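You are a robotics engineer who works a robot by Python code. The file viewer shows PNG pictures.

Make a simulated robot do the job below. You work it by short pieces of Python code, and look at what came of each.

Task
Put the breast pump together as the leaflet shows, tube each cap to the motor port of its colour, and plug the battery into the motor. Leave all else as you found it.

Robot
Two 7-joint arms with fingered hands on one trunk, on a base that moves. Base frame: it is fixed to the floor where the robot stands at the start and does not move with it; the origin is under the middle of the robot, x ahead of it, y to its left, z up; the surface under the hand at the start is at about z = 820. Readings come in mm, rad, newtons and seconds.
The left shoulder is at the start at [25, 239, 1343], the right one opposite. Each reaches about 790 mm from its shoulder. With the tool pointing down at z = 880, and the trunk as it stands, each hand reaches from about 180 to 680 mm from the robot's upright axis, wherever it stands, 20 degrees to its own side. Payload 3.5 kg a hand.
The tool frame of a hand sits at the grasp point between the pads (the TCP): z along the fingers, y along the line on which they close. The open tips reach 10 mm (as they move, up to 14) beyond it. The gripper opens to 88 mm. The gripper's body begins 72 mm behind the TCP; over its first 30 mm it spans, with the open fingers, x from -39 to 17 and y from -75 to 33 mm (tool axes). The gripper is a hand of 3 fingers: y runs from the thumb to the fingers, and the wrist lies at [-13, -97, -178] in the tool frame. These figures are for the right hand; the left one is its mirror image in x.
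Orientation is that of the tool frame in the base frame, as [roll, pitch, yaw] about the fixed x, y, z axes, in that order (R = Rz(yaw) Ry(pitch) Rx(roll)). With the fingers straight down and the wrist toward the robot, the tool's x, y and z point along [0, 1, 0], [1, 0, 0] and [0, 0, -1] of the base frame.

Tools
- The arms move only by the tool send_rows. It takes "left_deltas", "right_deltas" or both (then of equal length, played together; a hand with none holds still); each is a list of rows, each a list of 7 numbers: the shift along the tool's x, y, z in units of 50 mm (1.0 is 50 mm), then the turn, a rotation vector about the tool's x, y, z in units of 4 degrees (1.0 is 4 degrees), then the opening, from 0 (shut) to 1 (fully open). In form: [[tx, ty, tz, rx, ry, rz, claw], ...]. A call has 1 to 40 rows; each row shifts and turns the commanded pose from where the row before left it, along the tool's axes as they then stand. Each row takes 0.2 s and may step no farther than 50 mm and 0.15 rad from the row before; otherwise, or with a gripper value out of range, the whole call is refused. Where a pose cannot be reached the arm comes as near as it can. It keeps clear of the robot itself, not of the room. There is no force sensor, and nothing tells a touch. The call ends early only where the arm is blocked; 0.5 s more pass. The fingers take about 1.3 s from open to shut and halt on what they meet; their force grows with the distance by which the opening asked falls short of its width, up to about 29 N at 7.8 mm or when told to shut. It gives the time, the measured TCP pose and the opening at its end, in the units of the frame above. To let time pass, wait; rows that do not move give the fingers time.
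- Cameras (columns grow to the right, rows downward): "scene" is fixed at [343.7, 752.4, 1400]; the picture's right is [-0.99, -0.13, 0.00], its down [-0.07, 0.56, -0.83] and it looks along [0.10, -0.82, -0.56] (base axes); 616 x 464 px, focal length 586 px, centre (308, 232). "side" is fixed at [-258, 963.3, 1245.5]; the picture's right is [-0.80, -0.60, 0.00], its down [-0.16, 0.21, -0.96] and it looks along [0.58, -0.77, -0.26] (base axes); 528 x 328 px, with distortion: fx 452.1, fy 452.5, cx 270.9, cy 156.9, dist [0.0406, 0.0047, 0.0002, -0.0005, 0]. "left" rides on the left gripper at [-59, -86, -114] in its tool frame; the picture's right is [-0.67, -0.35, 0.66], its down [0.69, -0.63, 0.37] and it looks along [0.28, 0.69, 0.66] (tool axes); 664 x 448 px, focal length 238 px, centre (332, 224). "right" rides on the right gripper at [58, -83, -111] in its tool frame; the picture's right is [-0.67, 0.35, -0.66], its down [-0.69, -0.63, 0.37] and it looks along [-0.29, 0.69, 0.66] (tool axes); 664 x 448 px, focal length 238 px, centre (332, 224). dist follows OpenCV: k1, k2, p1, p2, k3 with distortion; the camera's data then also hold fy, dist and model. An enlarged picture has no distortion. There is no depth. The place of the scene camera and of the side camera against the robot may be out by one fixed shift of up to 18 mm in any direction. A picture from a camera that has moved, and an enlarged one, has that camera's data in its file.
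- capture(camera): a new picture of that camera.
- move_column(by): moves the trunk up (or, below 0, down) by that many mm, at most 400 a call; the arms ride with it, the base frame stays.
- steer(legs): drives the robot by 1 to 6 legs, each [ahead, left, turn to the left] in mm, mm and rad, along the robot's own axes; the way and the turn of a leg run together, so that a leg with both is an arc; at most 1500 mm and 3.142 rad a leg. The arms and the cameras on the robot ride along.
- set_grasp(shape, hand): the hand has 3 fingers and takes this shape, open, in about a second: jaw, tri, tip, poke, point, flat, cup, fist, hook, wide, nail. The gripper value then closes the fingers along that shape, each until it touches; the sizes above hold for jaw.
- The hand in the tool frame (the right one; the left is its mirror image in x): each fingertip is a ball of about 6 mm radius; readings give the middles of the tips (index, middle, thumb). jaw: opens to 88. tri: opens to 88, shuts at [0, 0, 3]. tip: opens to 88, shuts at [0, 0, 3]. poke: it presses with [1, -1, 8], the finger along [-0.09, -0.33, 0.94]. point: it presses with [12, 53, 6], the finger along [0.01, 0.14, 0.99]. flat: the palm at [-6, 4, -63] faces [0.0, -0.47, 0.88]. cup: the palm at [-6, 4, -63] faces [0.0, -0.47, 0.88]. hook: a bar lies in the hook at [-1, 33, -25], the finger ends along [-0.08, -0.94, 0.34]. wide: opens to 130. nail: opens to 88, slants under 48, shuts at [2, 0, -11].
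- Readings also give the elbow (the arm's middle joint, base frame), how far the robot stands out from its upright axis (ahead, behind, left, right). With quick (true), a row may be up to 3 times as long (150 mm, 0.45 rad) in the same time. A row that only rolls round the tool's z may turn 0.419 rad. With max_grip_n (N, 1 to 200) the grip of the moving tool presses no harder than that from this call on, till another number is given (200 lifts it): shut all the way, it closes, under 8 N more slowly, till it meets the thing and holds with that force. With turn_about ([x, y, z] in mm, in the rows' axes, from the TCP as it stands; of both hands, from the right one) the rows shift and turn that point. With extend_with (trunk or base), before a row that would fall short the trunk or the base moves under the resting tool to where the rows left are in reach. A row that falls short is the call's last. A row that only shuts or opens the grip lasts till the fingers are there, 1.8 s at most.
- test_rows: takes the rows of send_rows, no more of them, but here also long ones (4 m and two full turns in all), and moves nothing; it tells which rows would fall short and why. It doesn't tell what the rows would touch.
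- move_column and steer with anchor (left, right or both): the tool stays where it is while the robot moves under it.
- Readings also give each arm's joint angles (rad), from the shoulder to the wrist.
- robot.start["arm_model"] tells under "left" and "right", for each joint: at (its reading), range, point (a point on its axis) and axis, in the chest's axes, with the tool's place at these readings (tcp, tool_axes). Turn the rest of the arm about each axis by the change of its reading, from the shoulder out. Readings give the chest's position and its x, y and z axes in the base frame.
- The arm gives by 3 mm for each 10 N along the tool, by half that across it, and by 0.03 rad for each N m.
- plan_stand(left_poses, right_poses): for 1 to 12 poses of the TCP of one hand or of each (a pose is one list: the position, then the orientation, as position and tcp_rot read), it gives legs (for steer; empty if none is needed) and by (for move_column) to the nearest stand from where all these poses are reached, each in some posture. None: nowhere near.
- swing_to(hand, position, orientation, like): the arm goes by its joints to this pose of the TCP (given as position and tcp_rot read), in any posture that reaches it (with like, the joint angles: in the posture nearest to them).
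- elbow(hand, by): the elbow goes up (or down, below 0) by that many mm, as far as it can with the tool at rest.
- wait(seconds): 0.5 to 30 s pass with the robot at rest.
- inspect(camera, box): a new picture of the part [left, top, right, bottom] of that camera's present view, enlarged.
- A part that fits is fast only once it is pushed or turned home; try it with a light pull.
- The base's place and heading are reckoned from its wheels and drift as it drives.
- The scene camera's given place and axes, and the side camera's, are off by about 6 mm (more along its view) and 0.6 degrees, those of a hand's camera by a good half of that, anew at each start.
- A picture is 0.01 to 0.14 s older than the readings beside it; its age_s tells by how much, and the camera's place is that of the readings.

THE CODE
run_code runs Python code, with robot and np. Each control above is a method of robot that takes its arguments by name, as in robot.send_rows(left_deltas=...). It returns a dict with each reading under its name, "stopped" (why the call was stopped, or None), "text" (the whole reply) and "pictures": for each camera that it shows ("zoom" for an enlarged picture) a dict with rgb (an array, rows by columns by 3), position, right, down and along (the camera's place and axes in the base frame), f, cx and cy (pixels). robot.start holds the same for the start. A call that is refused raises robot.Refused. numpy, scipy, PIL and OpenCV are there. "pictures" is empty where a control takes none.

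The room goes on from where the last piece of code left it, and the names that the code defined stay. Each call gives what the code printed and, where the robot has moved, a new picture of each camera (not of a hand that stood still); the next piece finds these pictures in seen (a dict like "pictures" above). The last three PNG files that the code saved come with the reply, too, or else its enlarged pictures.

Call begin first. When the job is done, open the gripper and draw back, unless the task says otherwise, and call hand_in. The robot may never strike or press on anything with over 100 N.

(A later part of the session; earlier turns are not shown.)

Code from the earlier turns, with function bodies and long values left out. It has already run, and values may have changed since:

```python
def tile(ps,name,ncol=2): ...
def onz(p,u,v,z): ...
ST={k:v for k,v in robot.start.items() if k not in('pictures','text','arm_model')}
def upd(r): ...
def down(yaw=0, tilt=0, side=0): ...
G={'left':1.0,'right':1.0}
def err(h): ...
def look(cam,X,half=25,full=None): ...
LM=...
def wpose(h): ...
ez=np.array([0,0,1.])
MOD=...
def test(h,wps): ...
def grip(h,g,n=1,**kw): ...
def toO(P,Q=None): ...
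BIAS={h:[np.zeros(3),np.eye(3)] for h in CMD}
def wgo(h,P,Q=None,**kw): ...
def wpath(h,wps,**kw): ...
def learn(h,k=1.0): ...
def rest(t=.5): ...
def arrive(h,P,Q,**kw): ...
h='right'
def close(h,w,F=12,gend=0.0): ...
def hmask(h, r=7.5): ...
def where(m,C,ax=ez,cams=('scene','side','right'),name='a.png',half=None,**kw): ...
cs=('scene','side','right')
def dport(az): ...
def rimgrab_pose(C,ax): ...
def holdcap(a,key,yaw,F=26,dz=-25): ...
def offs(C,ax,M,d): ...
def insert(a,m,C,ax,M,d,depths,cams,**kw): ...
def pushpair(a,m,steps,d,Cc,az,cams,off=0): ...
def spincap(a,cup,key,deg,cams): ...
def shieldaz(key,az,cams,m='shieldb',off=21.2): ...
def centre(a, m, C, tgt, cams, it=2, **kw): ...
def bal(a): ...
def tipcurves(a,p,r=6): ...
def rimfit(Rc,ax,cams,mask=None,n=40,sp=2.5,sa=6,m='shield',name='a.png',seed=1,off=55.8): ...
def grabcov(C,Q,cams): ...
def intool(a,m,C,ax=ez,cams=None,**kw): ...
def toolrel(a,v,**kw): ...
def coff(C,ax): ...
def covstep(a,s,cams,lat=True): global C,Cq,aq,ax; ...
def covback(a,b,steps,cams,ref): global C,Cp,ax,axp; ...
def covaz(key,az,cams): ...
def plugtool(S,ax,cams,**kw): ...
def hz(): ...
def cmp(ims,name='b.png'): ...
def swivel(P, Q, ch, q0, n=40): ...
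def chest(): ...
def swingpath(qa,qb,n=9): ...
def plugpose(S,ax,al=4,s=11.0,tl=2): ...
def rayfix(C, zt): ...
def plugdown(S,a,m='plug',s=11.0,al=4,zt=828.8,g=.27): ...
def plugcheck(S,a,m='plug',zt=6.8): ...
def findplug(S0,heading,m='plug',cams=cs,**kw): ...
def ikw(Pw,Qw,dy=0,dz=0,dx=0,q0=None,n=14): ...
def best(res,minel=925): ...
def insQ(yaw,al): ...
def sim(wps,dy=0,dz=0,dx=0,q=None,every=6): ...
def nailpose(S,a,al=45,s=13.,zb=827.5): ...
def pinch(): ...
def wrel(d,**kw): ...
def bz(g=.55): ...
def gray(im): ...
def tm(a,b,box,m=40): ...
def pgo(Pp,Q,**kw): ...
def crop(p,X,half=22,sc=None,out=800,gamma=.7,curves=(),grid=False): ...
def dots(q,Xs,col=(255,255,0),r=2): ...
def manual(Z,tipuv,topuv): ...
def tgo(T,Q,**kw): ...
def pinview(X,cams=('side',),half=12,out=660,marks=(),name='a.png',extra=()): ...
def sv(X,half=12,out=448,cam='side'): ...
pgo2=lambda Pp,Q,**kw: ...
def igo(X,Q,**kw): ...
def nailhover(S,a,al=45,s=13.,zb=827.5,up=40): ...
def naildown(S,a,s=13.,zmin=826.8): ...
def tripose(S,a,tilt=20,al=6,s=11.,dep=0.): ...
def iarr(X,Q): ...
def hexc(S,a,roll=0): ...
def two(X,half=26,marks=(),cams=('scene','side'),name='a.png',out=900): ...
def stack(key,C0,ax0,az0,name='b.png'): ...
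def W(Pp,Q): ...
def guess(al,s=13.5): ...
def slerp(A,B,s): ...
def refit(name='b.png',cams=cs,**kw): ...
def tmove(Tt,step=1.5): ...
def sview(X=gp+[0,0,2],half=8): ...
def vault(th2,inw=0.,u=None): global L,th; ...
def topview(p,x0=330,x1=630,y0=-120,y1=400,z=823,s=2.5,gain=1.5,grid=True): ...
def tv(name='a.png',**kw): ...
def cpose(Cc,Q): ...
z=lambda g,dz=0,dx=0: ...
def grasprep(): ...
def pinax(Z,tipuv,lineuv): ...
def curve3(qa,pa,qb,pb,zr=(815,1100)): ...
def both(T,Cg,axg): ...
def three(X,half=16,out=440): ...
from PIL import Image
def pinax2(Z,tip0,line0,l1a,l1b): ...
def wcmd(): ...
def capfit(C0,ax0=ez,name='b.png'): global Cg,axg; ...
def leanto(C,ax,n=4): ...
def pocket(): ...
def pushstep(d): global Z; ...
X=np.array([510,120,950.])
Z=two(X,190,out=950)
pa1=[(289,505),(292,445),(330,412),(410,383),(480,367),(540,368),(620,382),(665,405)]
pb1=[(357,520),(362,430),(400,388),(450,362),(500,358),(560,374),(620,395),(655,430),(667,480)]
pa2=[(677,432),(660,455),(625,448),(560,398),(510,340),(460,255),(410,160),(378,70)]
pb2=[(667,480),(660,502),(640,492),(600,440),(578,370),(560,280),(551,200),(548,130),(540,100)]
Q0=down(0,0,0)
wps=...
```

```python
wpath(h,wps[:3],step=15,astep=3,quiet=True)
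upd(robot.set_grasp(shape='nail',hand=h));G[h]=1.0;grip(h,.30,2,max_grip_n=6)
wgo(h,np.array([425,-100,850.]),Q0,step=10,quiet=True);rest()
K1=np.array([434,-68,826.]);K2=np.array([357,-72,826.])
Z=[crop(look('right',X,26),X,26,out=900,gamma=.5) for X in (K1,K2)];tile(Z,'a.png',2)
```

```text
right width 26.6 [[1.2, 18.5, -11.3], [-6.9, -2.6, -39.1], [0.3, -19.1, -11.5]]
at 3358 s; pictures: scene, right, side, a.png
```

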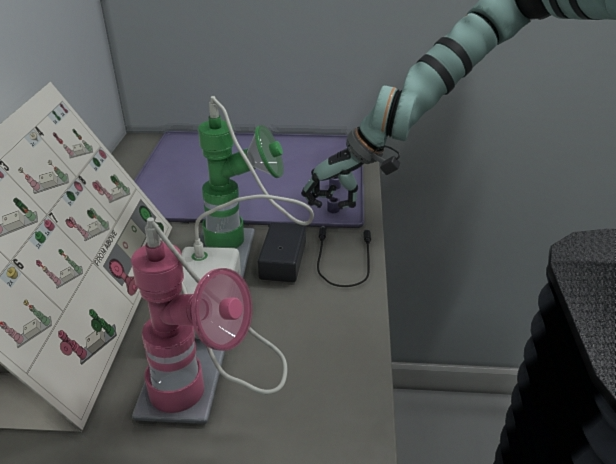

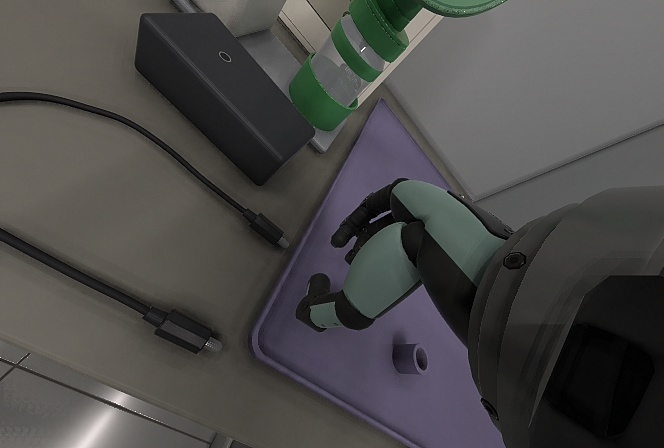

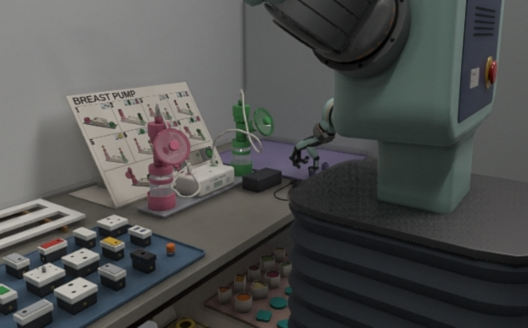

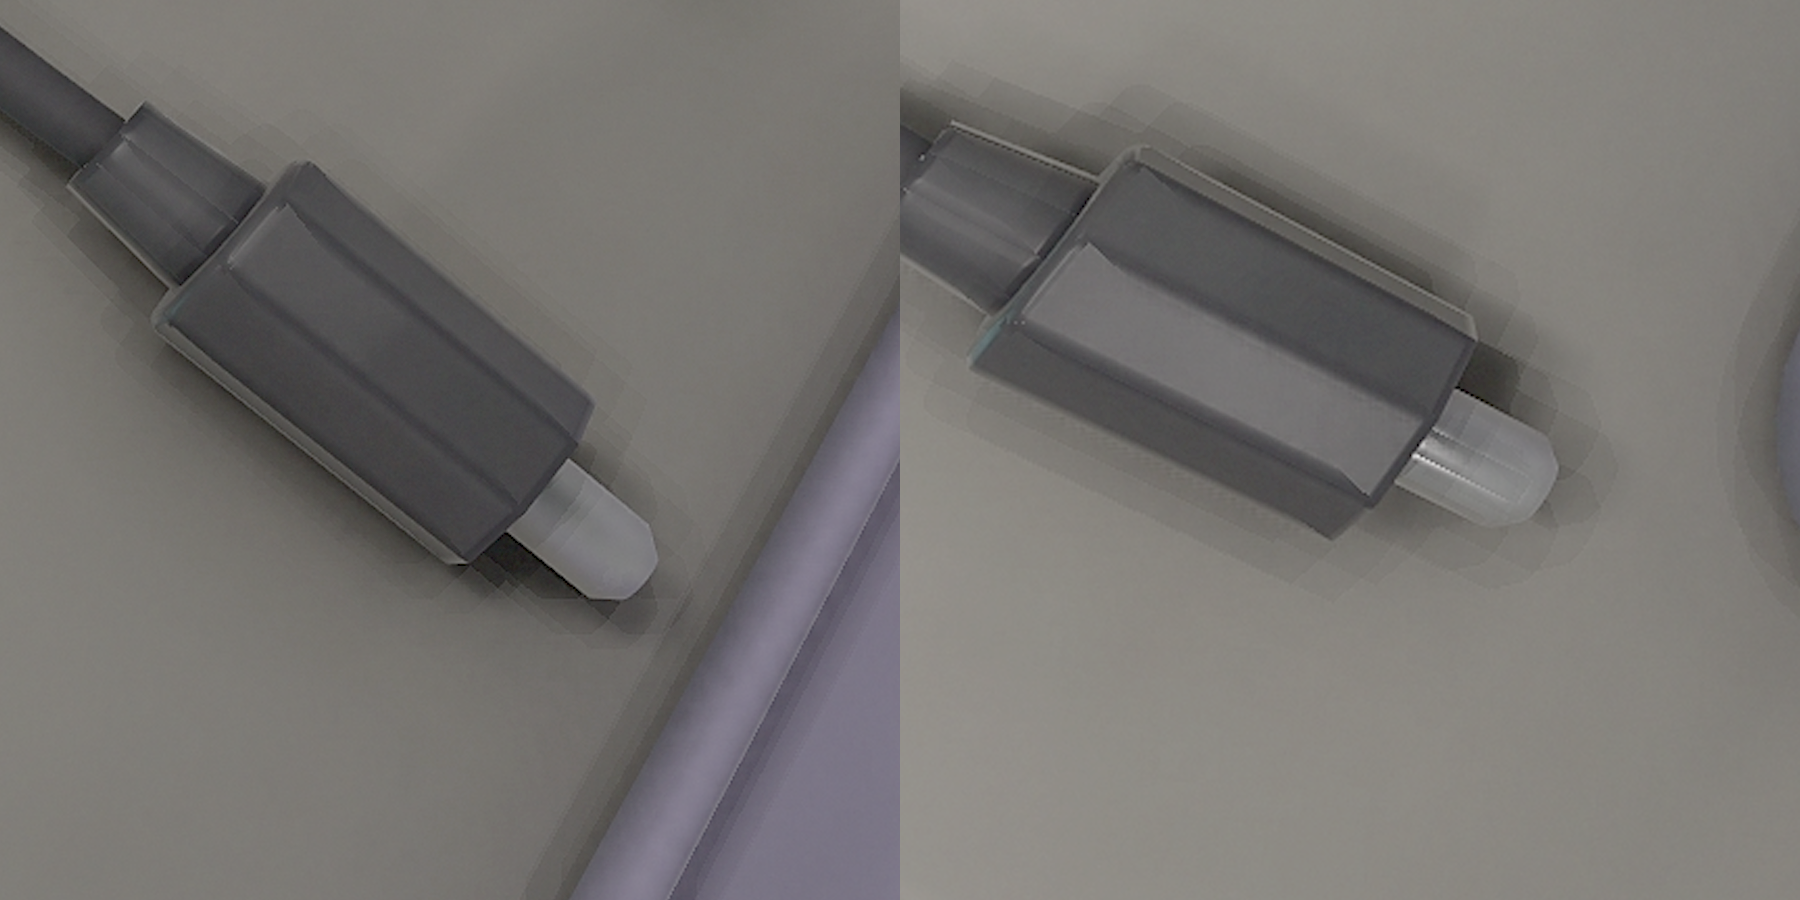

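```python
for q,pts in ((Z[0],[(107,146),(222,238),(538,492),(641,577)]),(Z[1],[(25,175),(150,250),(525,440),(642,493)])):
    P=np.array([onz(q,*uv,826.3) for uv in pts]);print(P.round(1),np.linalg.norm(np.diff(P,axis=0),axis=1))
MOD['bplug']={'prof':[(-29.5,3.3),(-22.1,4.0),(-22,6.4),(0,6.4),(0.1,2.65),(6.7,2.65),(8.3,1.2)],'circ':[(0.15,6.3),(-22,6.1),(-29.4,3.3)],'sil':[(-21,6.5,-1,6.5),(1,2.65,6.3,2.65),(-28.5,3.4,-23,3.95)]}
S1,a1=findplug([433,-77,826.3],-3,m='bplug',name='b.png',cams=cs)
S2,a2=findplug([357,-81,826.3],-3,m='bplug',name='c.png',cams=('scene','right'))
```

```text
[[433.6 -42.6 826.3]
 [434.2 -50.5 826.3]
 [435.7 -73.5 826.3]
 [436.1 -81.6 826.3]] [ 7.89 23.07  8.05]
[[356.9 -44.5 826.3]
 [357.1 -52.  826.3]
 [359.3 -75.1 826.3]
 [360.3 -82.9 826.3]] [ 7.49 23.29  7.77]
bplug score 99/216 C [434.51 -72.13 825.78] ax [  2.87 -86.76   1.5 ]
bplug score 62/143 C [358.47 -77.58 822.09] ax [  5.39 -84.61  -0.25]
at 3358 s; pictures: b.png, c.png
```

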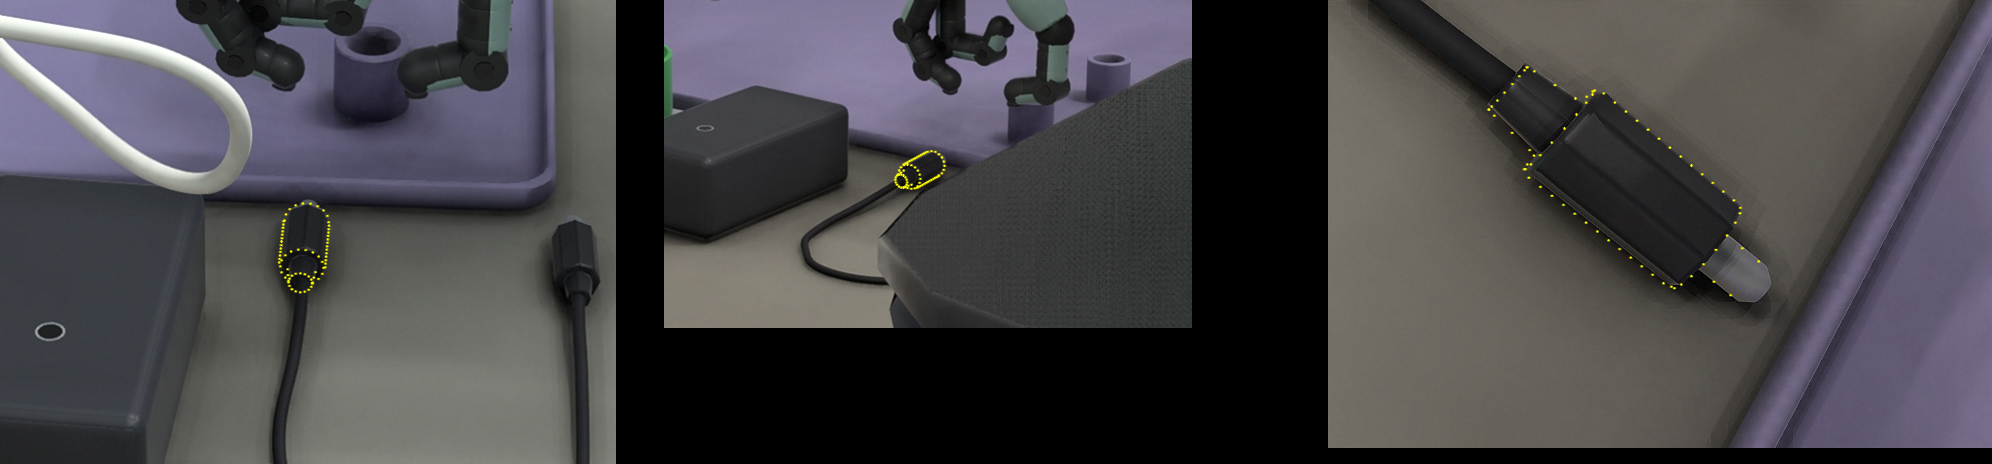

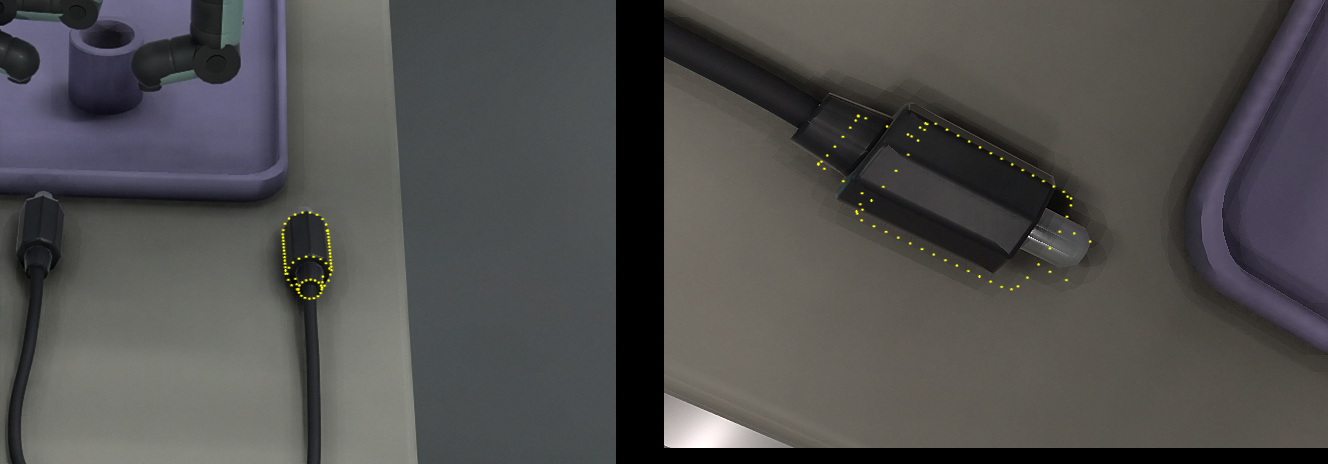

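```python
aa=np.r_[a1[:2],0];aa/=np.linalg.norm(aa)
wrel([0,25,0],step=8)
Pg,Qg=nailhover(S1,aa,al=0,s=11.,zb=827.5,up=25)
d=naildown(S1,aa,s=11.);print(d)
Z=two(S1-11*aa,30,marks=[S1-11*aa,pinch()],out=700);Image.fromarray(bz()).save('c.png')
```

```text
right at [435.1 -62.5 840.8] err [ 0.75 -2.56 -2.77] [ 0.12  0.04 -0.26] w 26.5 elb [138.0, -222.2, 1174.9]
right arrived [433.8 -64.3 831.5] off [-0.24 -1.56  1.3 ] [0.17 0.04 0.32] elb [139.9, -217.4, 1168.5]
[0.513, 1.274, -1.086, 1.777, 0.644, -0.719, 1.346]
[432.57 -58.92 833.6 ] [433.95 -61.15 825.78]
[433.67 -59.82 832.6 ] [831.89 833.31] [ 1.1 -0.9  0.6]
[433.47 -60.52 829.5 ] [828.79 830.21] [ 0.9 -1.6 -0.9]
[433.27 -59.52 828.3 ] [827.59 829.01] [ 0.7 -0.6 -0.5]
[433.68 -60.41 826.9 ] [826.17 827.63] [ 1.1 -1.5 -0.3]
[432.54 -60.94 827.35] [827.4  827.31] [ 0.4 -2.4  1. ]
1.0000000000001137
at 3370 s; pictures: scene, right, side, a.png, c.png
```

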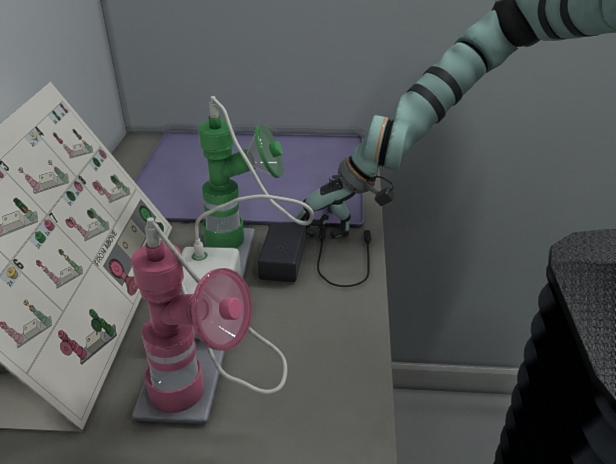

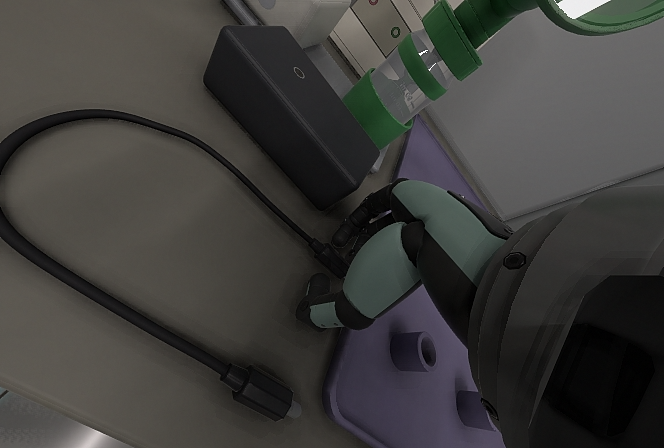

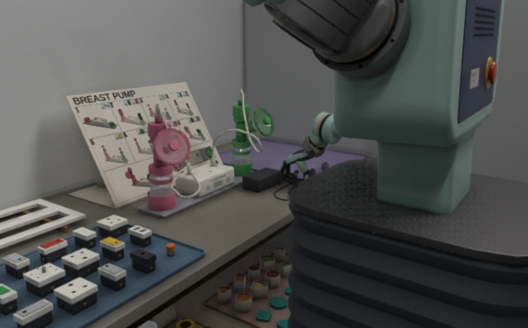

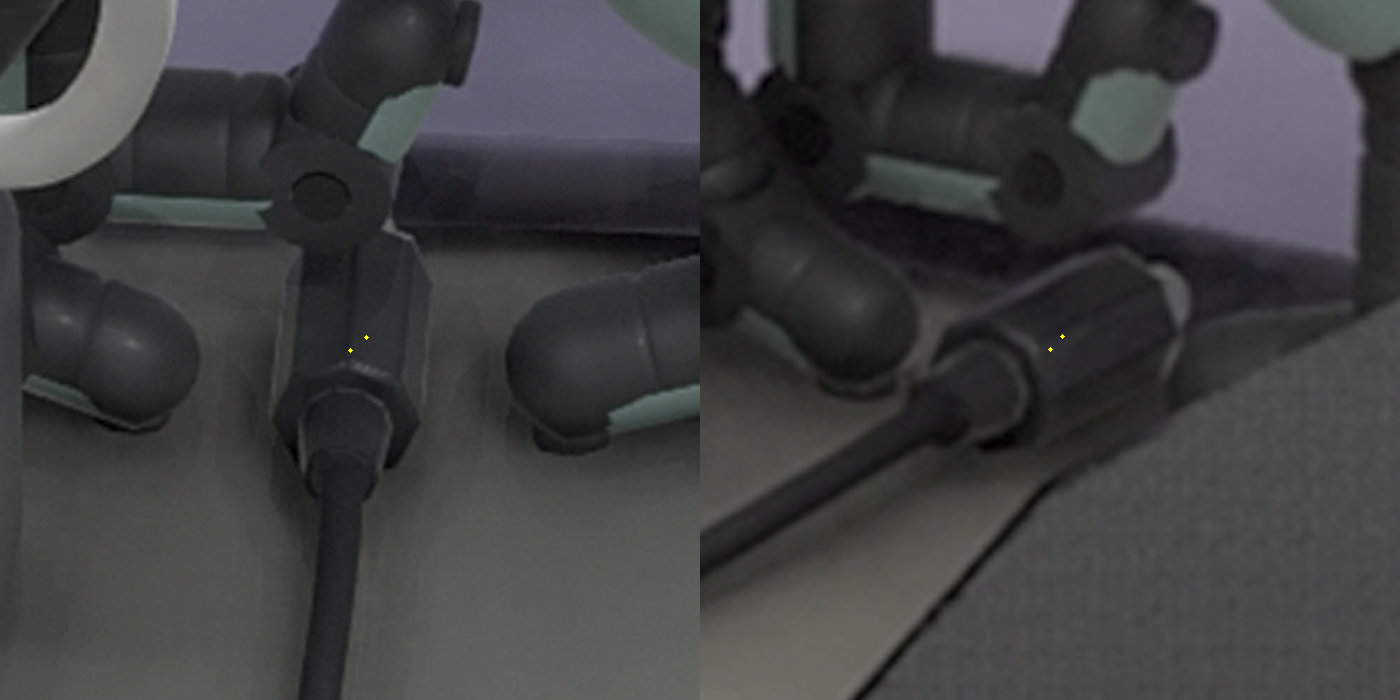

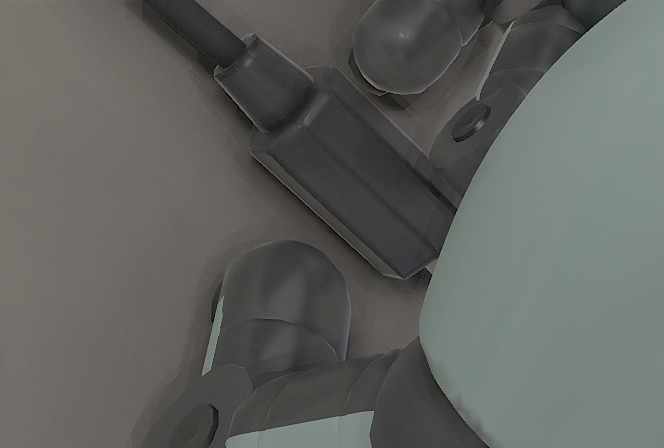

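```python
close(h,12,F=6);grip(h,0.0,2,max_grip_n=10);b0=bz()
for i in range(2): wrel([0,0,6])
print(ST['right_width'],pinch())
wrel([0,0,14],step=5);print(ST['right_width'],pinch())
Z=two(pinch(),36,marks=[pinch()],out=700);Image.fromarray(bz()).save('c.png')
```

```text
right closed 12.3 [[4.0, 11.3, -11.7], [-6.8, -3.0, -48.8], [2.2, -11.2, -13.5]]
right width 9.8 [[3.1, 9.8, -11.3], [-6.8, -2.5, -48.5], [1.9, -10.5, -12.8]]
8.9 [433.41 -58.96 837.56]
8.8 [433.44 -59.45 851.96]
at 3377 s; pictures: scene, right, side, a.png, c.png
```

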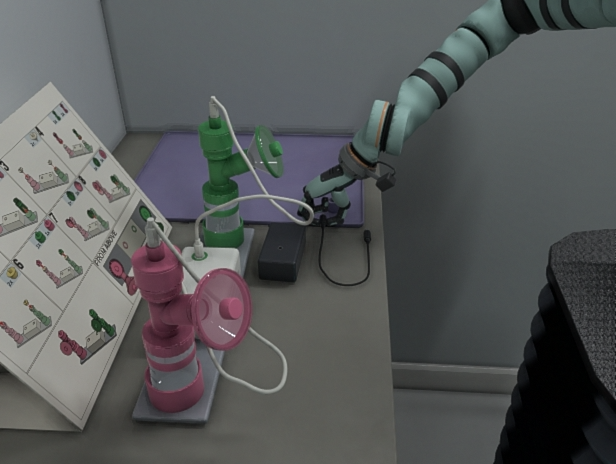

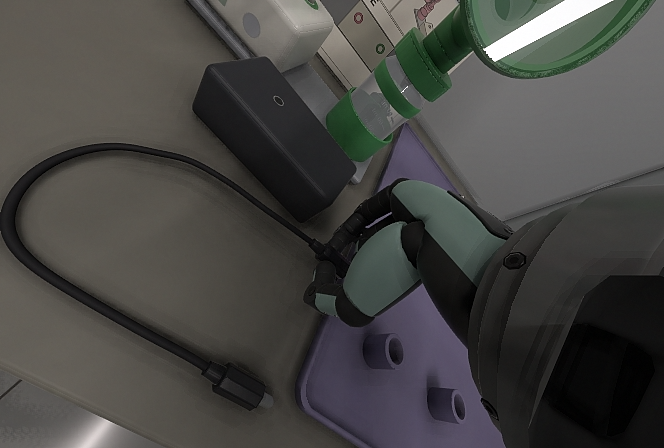

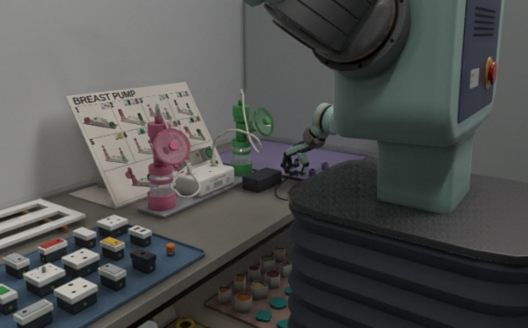

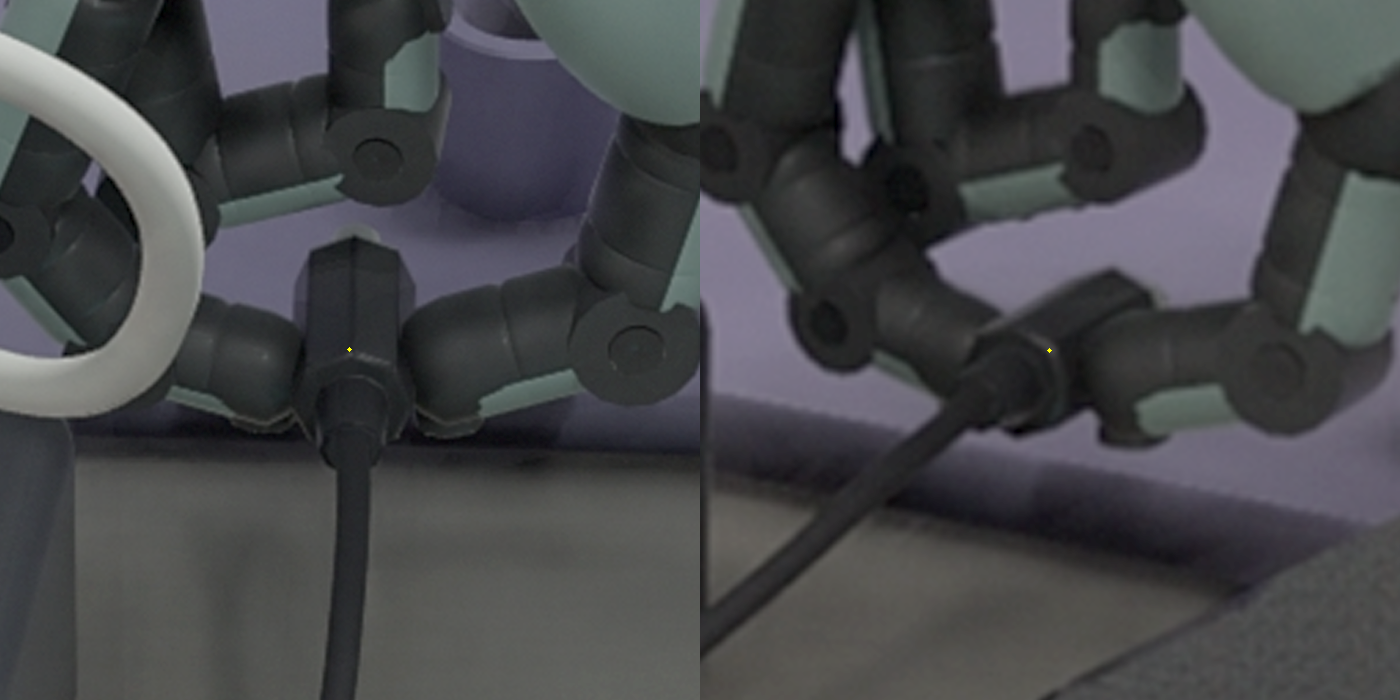

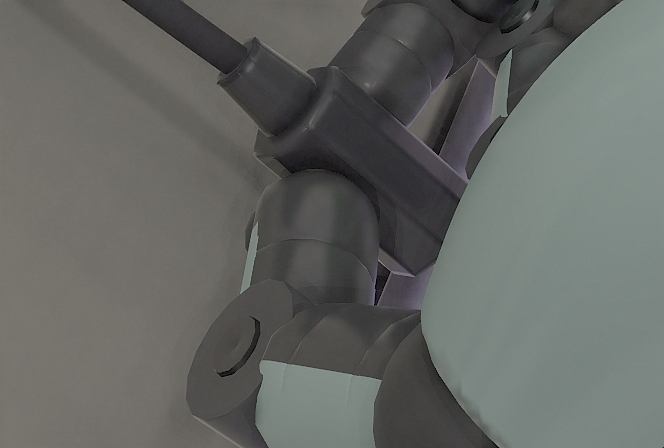

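```python
learn(h);Qg=wpose(h)[1];Q0=down(3,0,0)
pgo([436,-52,882],Q0,step=6);pgo([469,-3,882],Q0,step=6);rest();print(pinch(),ST['right_width'])
Pq=pinch();Sk,ak=where('bplug',Pq+[0.5,-14,0],np.array([.05,-1,.08])/1.004,cams=cs,mask=hmask(h),half=24,n=24,sp=1.5,sa=5,ranges=(3,2,1.3,1,.6),name='b.png')
Z=two(np.array([440,20,860.]),120,out=800)
```

```text
[468.85  -1.71 881.65] 8.9
bplug score 68/151 C [471.09 -15.22 880.36] ax [  3.43 -86.57  -0.11]
at 3385 s; pictures: scene, right, side, b.png, a.png
```

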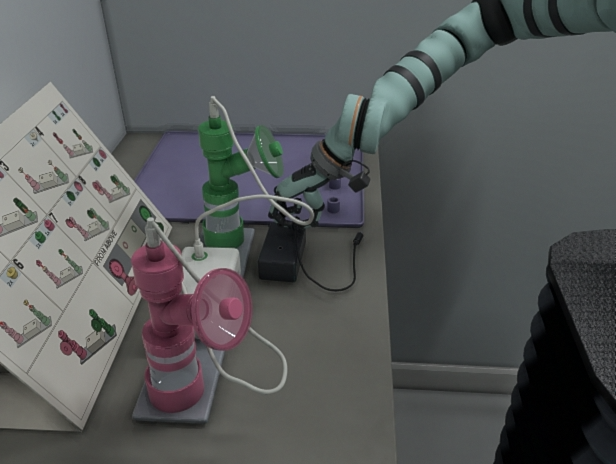

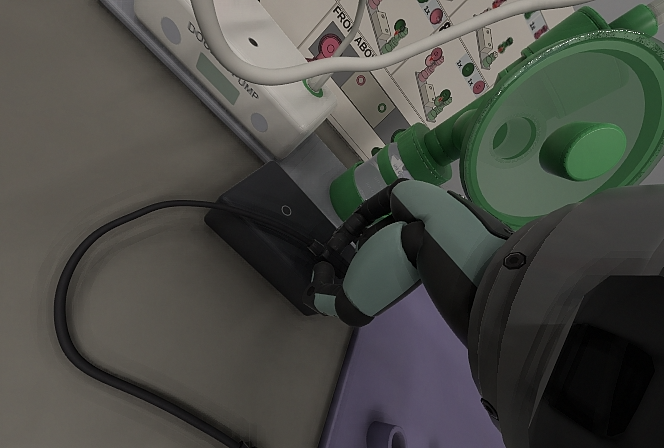

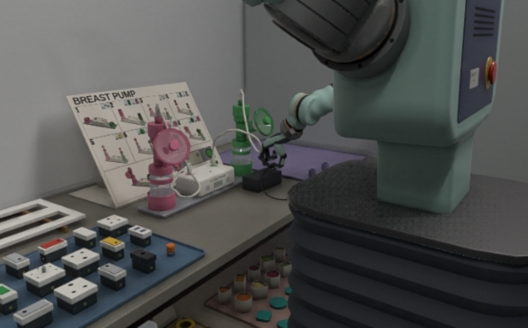

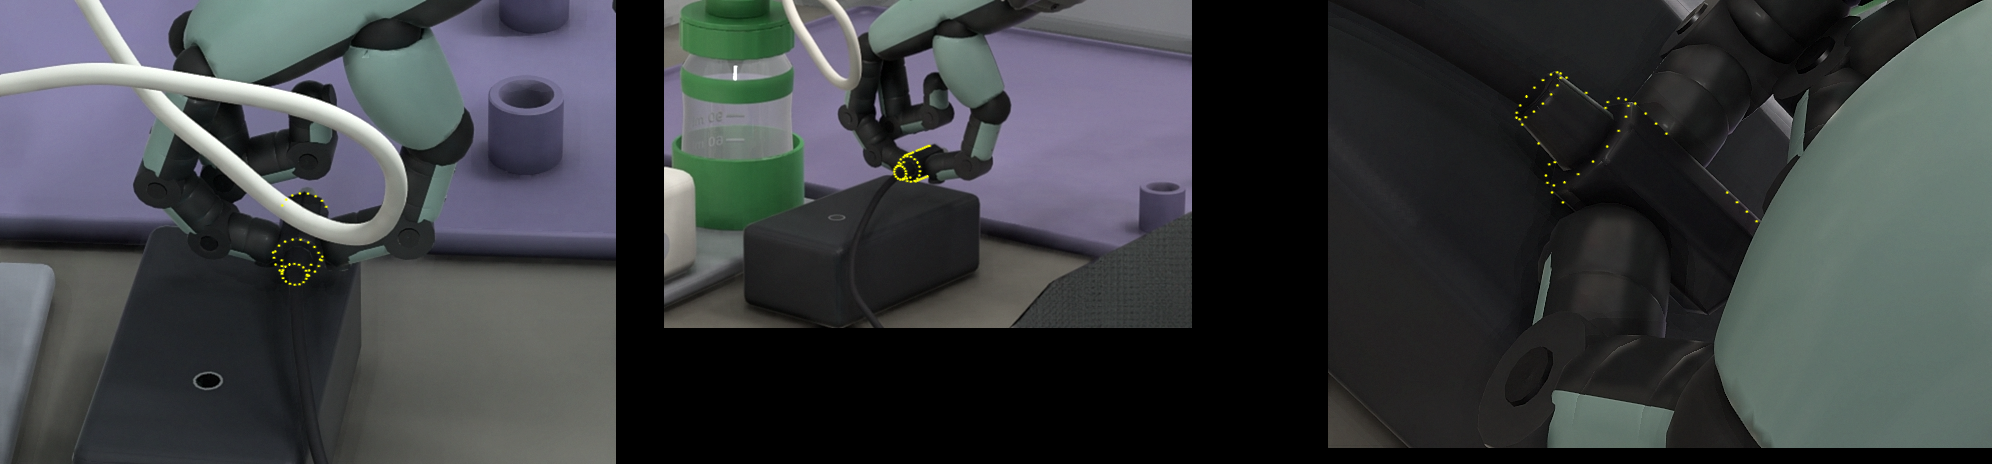

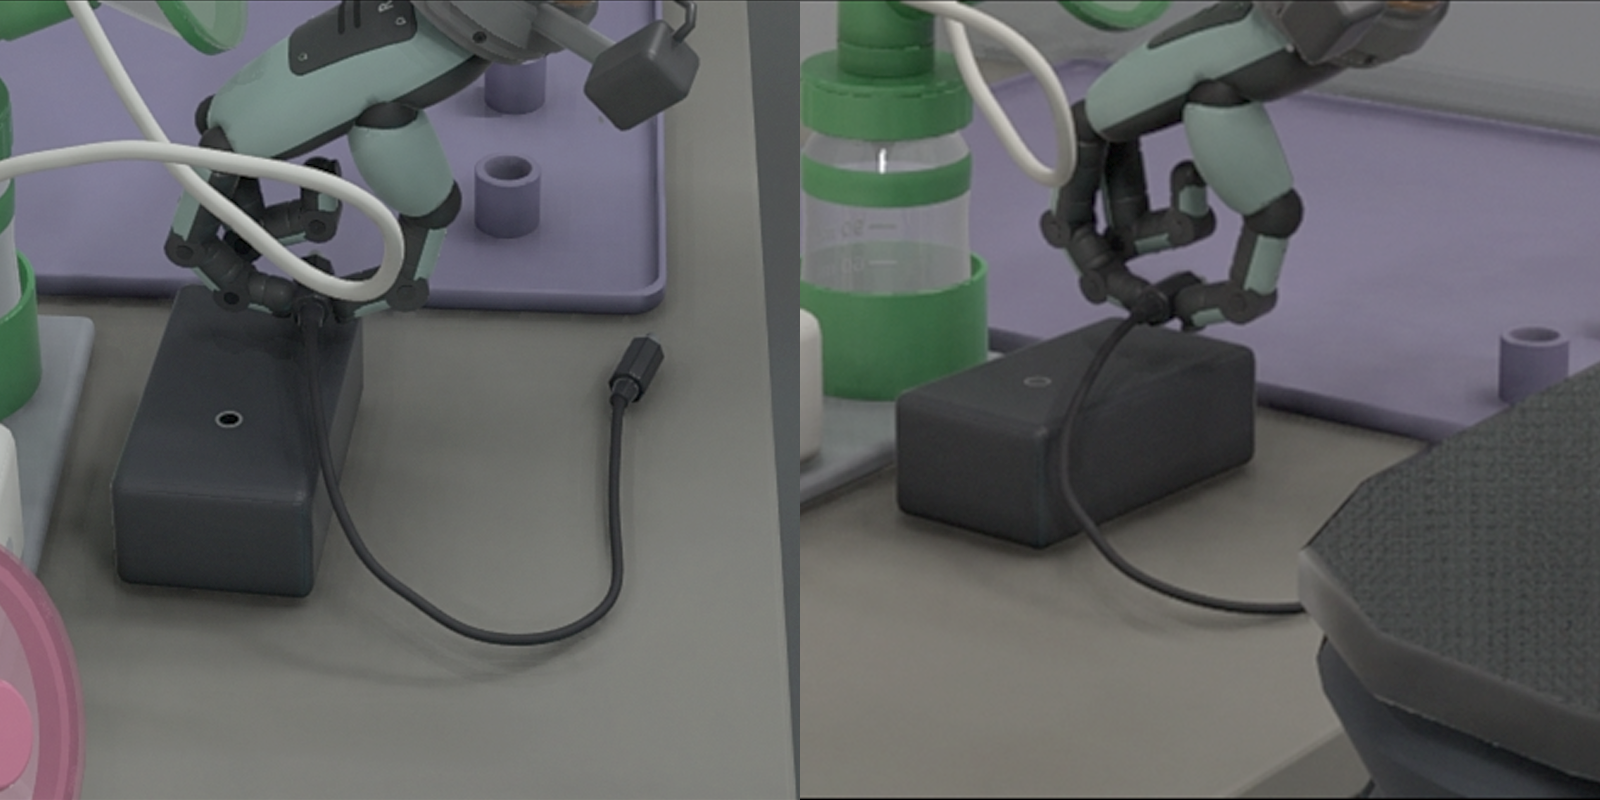

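```python
def parts(w):
    P,Q=w;return 'wrist',np.round(P+Q@[-13,-97,-178]),'cam',np.round(P+Q@[58,-83,-111]),'knuckle',np.round(P+Q@[15,30,-60]),'back',np.round(P+Q@[17,0,-100])
Pv=np.array([478,-8,869.5])
wps=[W(Pv+[0,0,10],down(35,0,0)),W(Pv,down(35,0,0)),W(Pv,down(35,0,-23)),W(Pv,down(35,0,-46)),W(Pv+[-20,10,25],down(35,0,-46))]
Qm=insQ(22,38);Pm=LM['mport']
wps2=[W([440,20,900],slerp(down(35,0,-46),Qm,.5)),W([450,50,900],Qm),W([470,120,895],Qm),W([520,144,912],Qm),W(Pm+[0,0,32],Qm),W(Pm+[0,0,12],Qm)]
for w in wps+wps2: print(np.round(w[0]),*parts(w))
print(test(h,[toO(*w) for w in wps+wps2]));sim(wps+wps2)
```

```text
[479.  -9. 868.] wrist [ 407.  -76. 1046.] cam [378.  -9. 979.] knuckle [495.  20. 928.] back [469.   5. 968.]
[479.  -9. 858.] wrist [ 407.  -76. 1036.] cam [378.  -9. 969.] knuckle [495.  20. 918.] back [469.   5. 958.]
[481. -13. 860.] wrist [ 369.  -21. 1029.] cam [358.  19. 939.] knuckle [485.  35. 909.] back [450.  32. 945.]
[483. -16. 863.] wrist [336.  26. 996.] cam [346.  35. 898.] knuckle [477.  46. 894.] back [435.  53. 920.]
[463.  -6. 888.] wrist [ 316.   36. 1021.] cam [326.  45. 923.] knuckle [457.  56. 919.] back [415.  63. 945.]
[444.  18. 890.] wrist [ 282.   42. 1010.] cam [341. 103. 958.] knuckle [449.  29. 957.] back [407.  41. 981.]
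[457.  53. 892.] wrist [284.  87. 991.] cam [ 378.  111. 1006.] knuckle [433.  11. 941.] back [394.  27. 967.]
[477. 123. 887.] wrist [304. 157. 986.] cam [ 398.  181. 1001.] knuckle [453.  81. 936.] back [414.  97. 962.]
[527. 147. 904.] wrist [ 354.  181. 1003.] cam [ 448.  205. 1018.] knuckle [503. 105. 953.] back [464. 121. 979.]
[572. 147. 905.] wrist [ 398.  181. 1004.] cam [ 493.  205. 1019.] knuckle [548. 105. 954.] back [508. 121. 980.]
[572. 147. 885.] wrist [398. 181. 984.] cam [493. 205. 999.] knuckle [548. 105. 934.] back [508. 121. 960.]
every row is in reach
  P [479.0, -9.0, 868.0] q [0.95, 1.24, -1.45, 1.6, 1.43, -0.38, 0.21] el [204.0, -195.0, 1210.0] minmargin 0.71 minel 1166
  P [479.0, -9.0, 858.0] q [0.93, 1.22, -1.46, 1.58, 1.43, -0.37, 0.19] el [206.0, -192.0, 1204.0] minmargin 0.94 minel 1204
  P [481.0, -13.0, 860.0] q [0.71, 1.16, -1.2, 1.77, 0.58, -0.79, 0.84] el [184.0, -194.0, 1163.0] minmargin 0.74 minel 1163
  P [483.0, -16.0, 863.0] q [0.61, 1.04, -1.17, 1.82, 0.21, -1.2, 0.99] el [177.0, -178.0, 1120.0] minmargin 0.69 minel 1120
  P [463.0, -6.0, 888.0] q [0.59, 1.08, -1.14, 1.97, 0.27, -1.32, 1.0] el [171.0, -186.0, 1128.0] minmargin 0.55 minel 1123
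  P [444.0, 18.0, 890.0] q [0.21, 0.89, -0.73, 2.03, 0.07, -1.38, 1.89] el [95.0, -169.0, 1054.0] minmargin 0.48 minel 1054
  P [457.0, 53.0, 892.0] q [0.02, 0.41, -0.43, 1.95, -0.15, -1.36, 2.61] el [40.0, -63.0, 971.0] minmargin 0.39 minel 971
  P [477.0, 123.0, 887.0] q [0.13, 0.24, -0.51, 1.81, -0.25, -1.43, 2.65] el [71.0, -8.0, 959.0] minmargin 0.35 minel 959
  P [527.0, 147.0, 904.0] q [0.3, 0.17, -0.48, 1.66, -0.22, -1.45, 2.63] el [121.0, 18.0, 969.0] minmargin 0.36 minel 961
  P [572.0, 147.0, 905.0] q [0.43, 0.17, -0.46, 1.49, -0.19, -1.38, 2.63] el [159.0, 25.0, 984.0] minmargin 0.37 minel 973
  P [572.0, 147.0, 885.0] q [0.43, 0.17, -0.48, 1.43, -0.23, -1.33, 2.68] el [158.0, 25.0, 984.0] minmargin 0.33 minel 984
at 3385 s; pictures: scene, side
```

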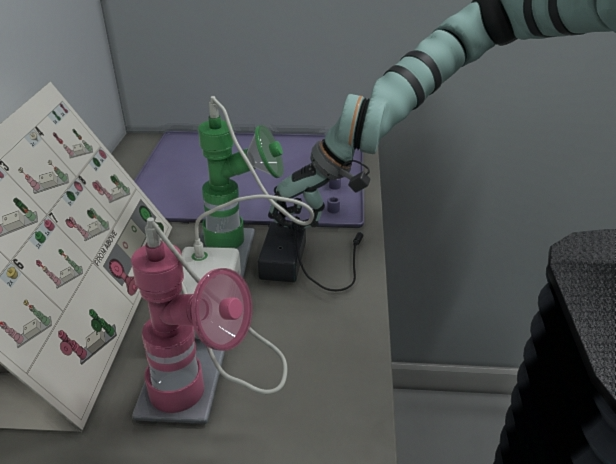

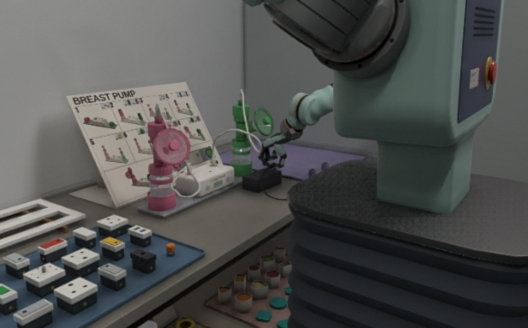

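```python
X=np.array([520,270,960.]);Z=two(X,150,out=950)
```

```text
at 3385 s; pictures: a.png
```

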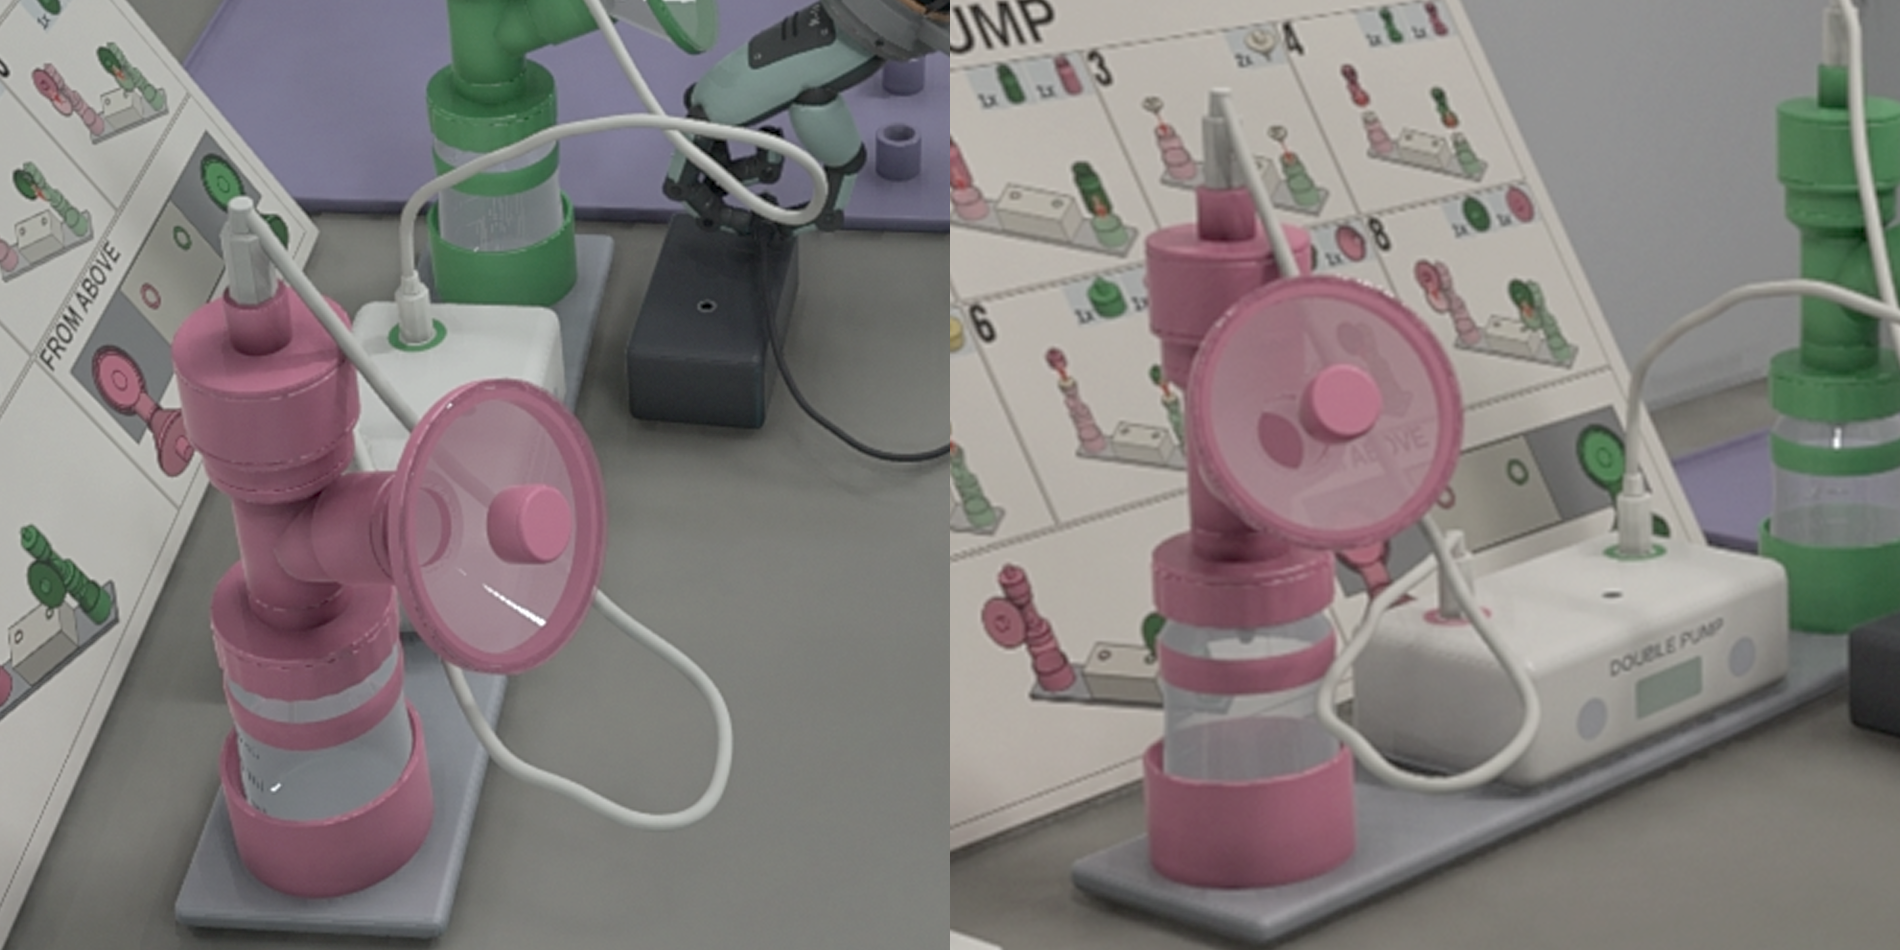

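```python
pk1=curve3(Z[0],[(250,220),(330,322),(405,415),(480,495),(605,600),(690,665),(722,750),(660,820)],Z[1],[(272,100),(338,265),(385,380),(440,450),(478,525),(520,600),(583,705),(560,760),(510,783)],zr=(860,1090))
pk2=curve3(Z[0],[(590,797),(500,760),(455,675),(362,465)],Z[1],[(500,783),(440,770),(372,712),(385,665),(430,605),(490,562)],zr=(850,930))
Cp,axp,azp=stack('p',np.array([583,306,1052.5]),ez,-15)
GL=np.array([[597.6,97.8,912.5],[591.8,100.2,945],[571.2,107.8,967.5],[534.5,115.8,988.8],[506.4,114,997],[483.8,108.3,994.8],[452,109.7,991.5],[434,108,978],[436,100,955],[454.7,84.4,944],[483.2,73.9,959.8],[507.2,55.1,975],[530,40,1006]])
def dense(P): return np.concatenate([np.linspace(a,b,10) for a,b in zip(P,P[1:])])
OBS={'green':dense(GL),'pink':dense(np.r_[pk1,pk2])}
HP=[('kn',[5,25,-58],14),('kn2',[-12,25,-58],14),('idx',[5,30,-28],9),('back',[-5,-5,-85],24),('back2',[-8,-35,-110],33),('flange',[-10,-65,-140],42),('wrist',[-13,-97,-178],45),('cam',[58,-83,-111],24),('thumb',[3,-35,-45],16)]
def clear(w):
    P,Q=w;o=[]
    for k,O in OBS.items():
        d=[(np.linalg.norm(O-(P+Q@np.array(c,float)),axis=1).min()-r-2.5,n) for n,c,r in HP];m=min(d);o.append('%s %.0f %s'%(k,m[0],m[1]))
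    return ' | '.join(o)
for al in (30,38):
  for yaw in (0,10,20,30):
    Qm=insQ(yaw,al);print(al,yaw,clear(W(Pm+[0,0,27],Qm)),'||',clear(W(Pm+[0,0,13],Qm)),np.round(W(Pm+[0,0,27],Qm)[0]+Qm@[58,-83,-111]))
```

```text
[ 561.8  306.2 1077.2] 0.2
[ 543.3  307.4 1045.2] 1.1
[ 525.5  307.1 1013.5] 0.2
[513.4 286.3 966.5] 0.3
[473.1 299.6 939.8] 0.4
[445.2 310.6 926.5] 0.3
[434.9 318.1 898.5] 0.9
[451.8 335.2 883.8] 37.8
[471.  342.7 900. ] 0.3
[501.  333.4 901.8] 2.6
[521.8 306.8 908.5] 0.4
[583.5 207.8 905.2] 0.4
cap score 73/409 C [ 580.82  307.9  1057.65] ax [-10.93  13.5   72.49]
cov score 74/336 C [496.54 320.39 996.26] ax [-67.65  13.95  17.1 ]
az -14.6 base [622.92 256.06 845.93]
  along -57.7 lateral [ 2.02 -0.53  4.48] angle 7.3
30 0 green 35 idx | pink 41 thumb || green 38 idx | pink 38 thumb [ 506.  227. 1007.]
30 10 green 29 idx | pink 48 thumb || green 32 idx | pink 45 thumb [ 493.  216. 1007.]
30 20 green 15 flange | pink 55 thumb || green 19 flange | pink 52 thumb [ 481.  202. 1007.]
30 30 green -7 flange | pink 62 thumb || green -3 flange | pink 59 thumb [ 473.  187. 1007.]
38 0 green 29 kn | pink 40 thumb || green 36 idx | pink 36 thumb [ 521.  227. 1014.]
38 10 green 26 kn | pink 47 thumb || green 30 idx | pink 43 thumb [ 507.  218. 1014.]
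38 20 green 15 flange | pink 54 thumb || green 17 flange | pink 50 thumb [ 495.  207. 1014.]
38 30 green -7 flange | pink 60 thumb || green -4 flange | pink 57 thumb [ 485.  194. 1014.]
at 3385 s; pictures: b.png, c.png
```

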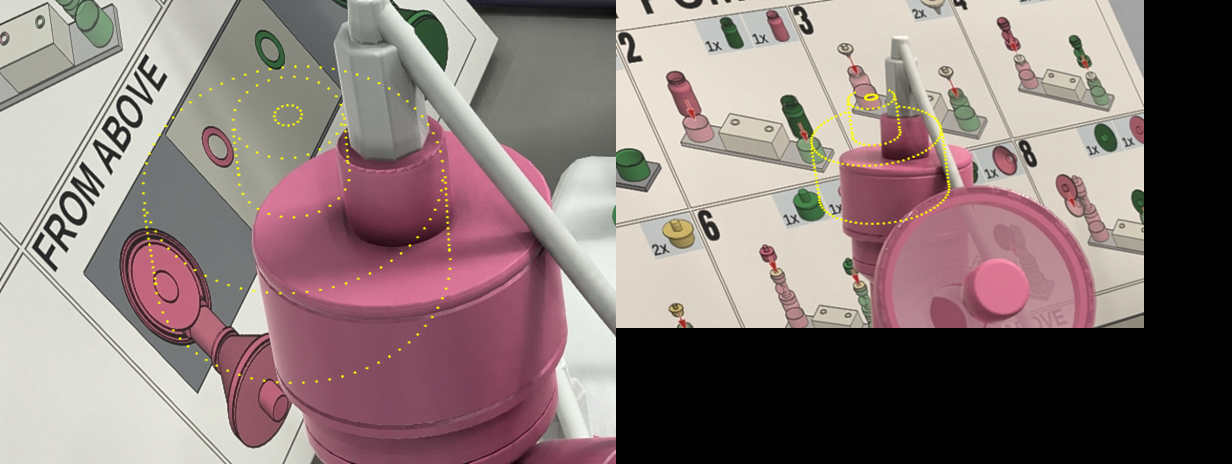

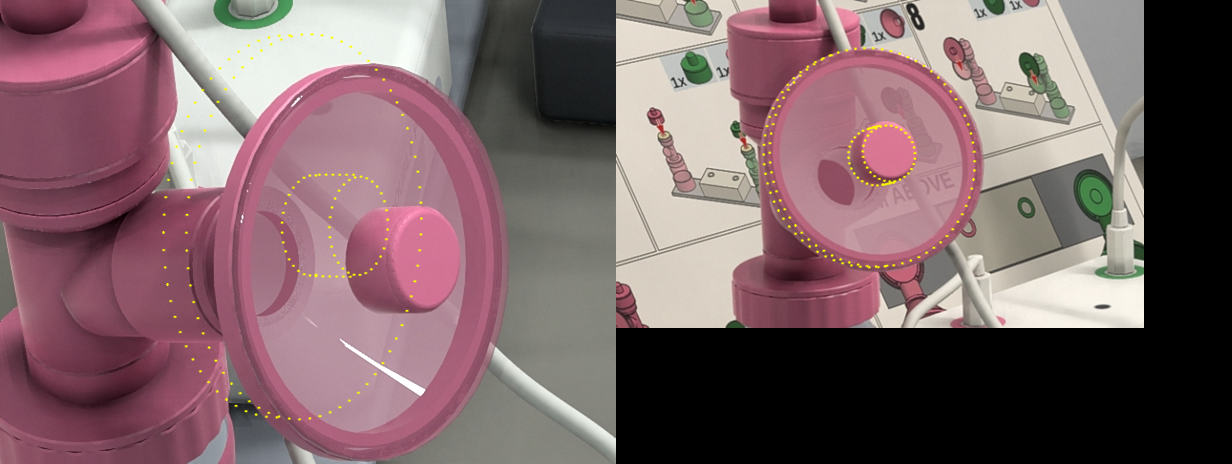

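```python
Pv=np.array([478,-14,869.5])
wps=[W(Pv+[0,0,10],down(35,0,0)),W(Pv,down(35,0,0)),W(Pv,down(35,0,-23)),W(Pv,down(35,0,-46))]
for w in wps: print(clear(w))
arrive(h,*wps[0],step=5,astep=2.5);print(pinch(),ST['right_width'])
d=Pv-pinch();wrel(d,step=3);print(pinch(),err(h)[0]-BIAS[h][0])
b0=bz()
wpath(h,[W(Pv,down(35,0,-a)) for a in (6,12,18,23)],step=4,astep=2,quiet=True);rest();print(pinch(),ST['right_width'],err(h)[0]-BIAS[h][0])
Z=two(pinch(),36,marks=[pinch()],out=700);tile([b0,bz()],'c.png',2)
```

```text
green 56 kn | pink 207 idx
green 62 back | pink 206 kn
green 50 back | pink 197 kn
green 38 back | pink 191 kn
right arrived [477.42 -15.02 868.  ] off [-1.5   0.29 -0.2 ] [-0.11 -0.04 -0.23] elb [203.6, -194.2, 1220.7]
[475.76 -12.97 879.84] 8.3
[479.17 -15.47 869.55] [ 0.41 -1.33 -0.06]
[478.18 -12.18 870.57] 8.4 [1.04 1.   0.98]
at 3395 s; pictures: scene, right, side, a.png, c.png
```

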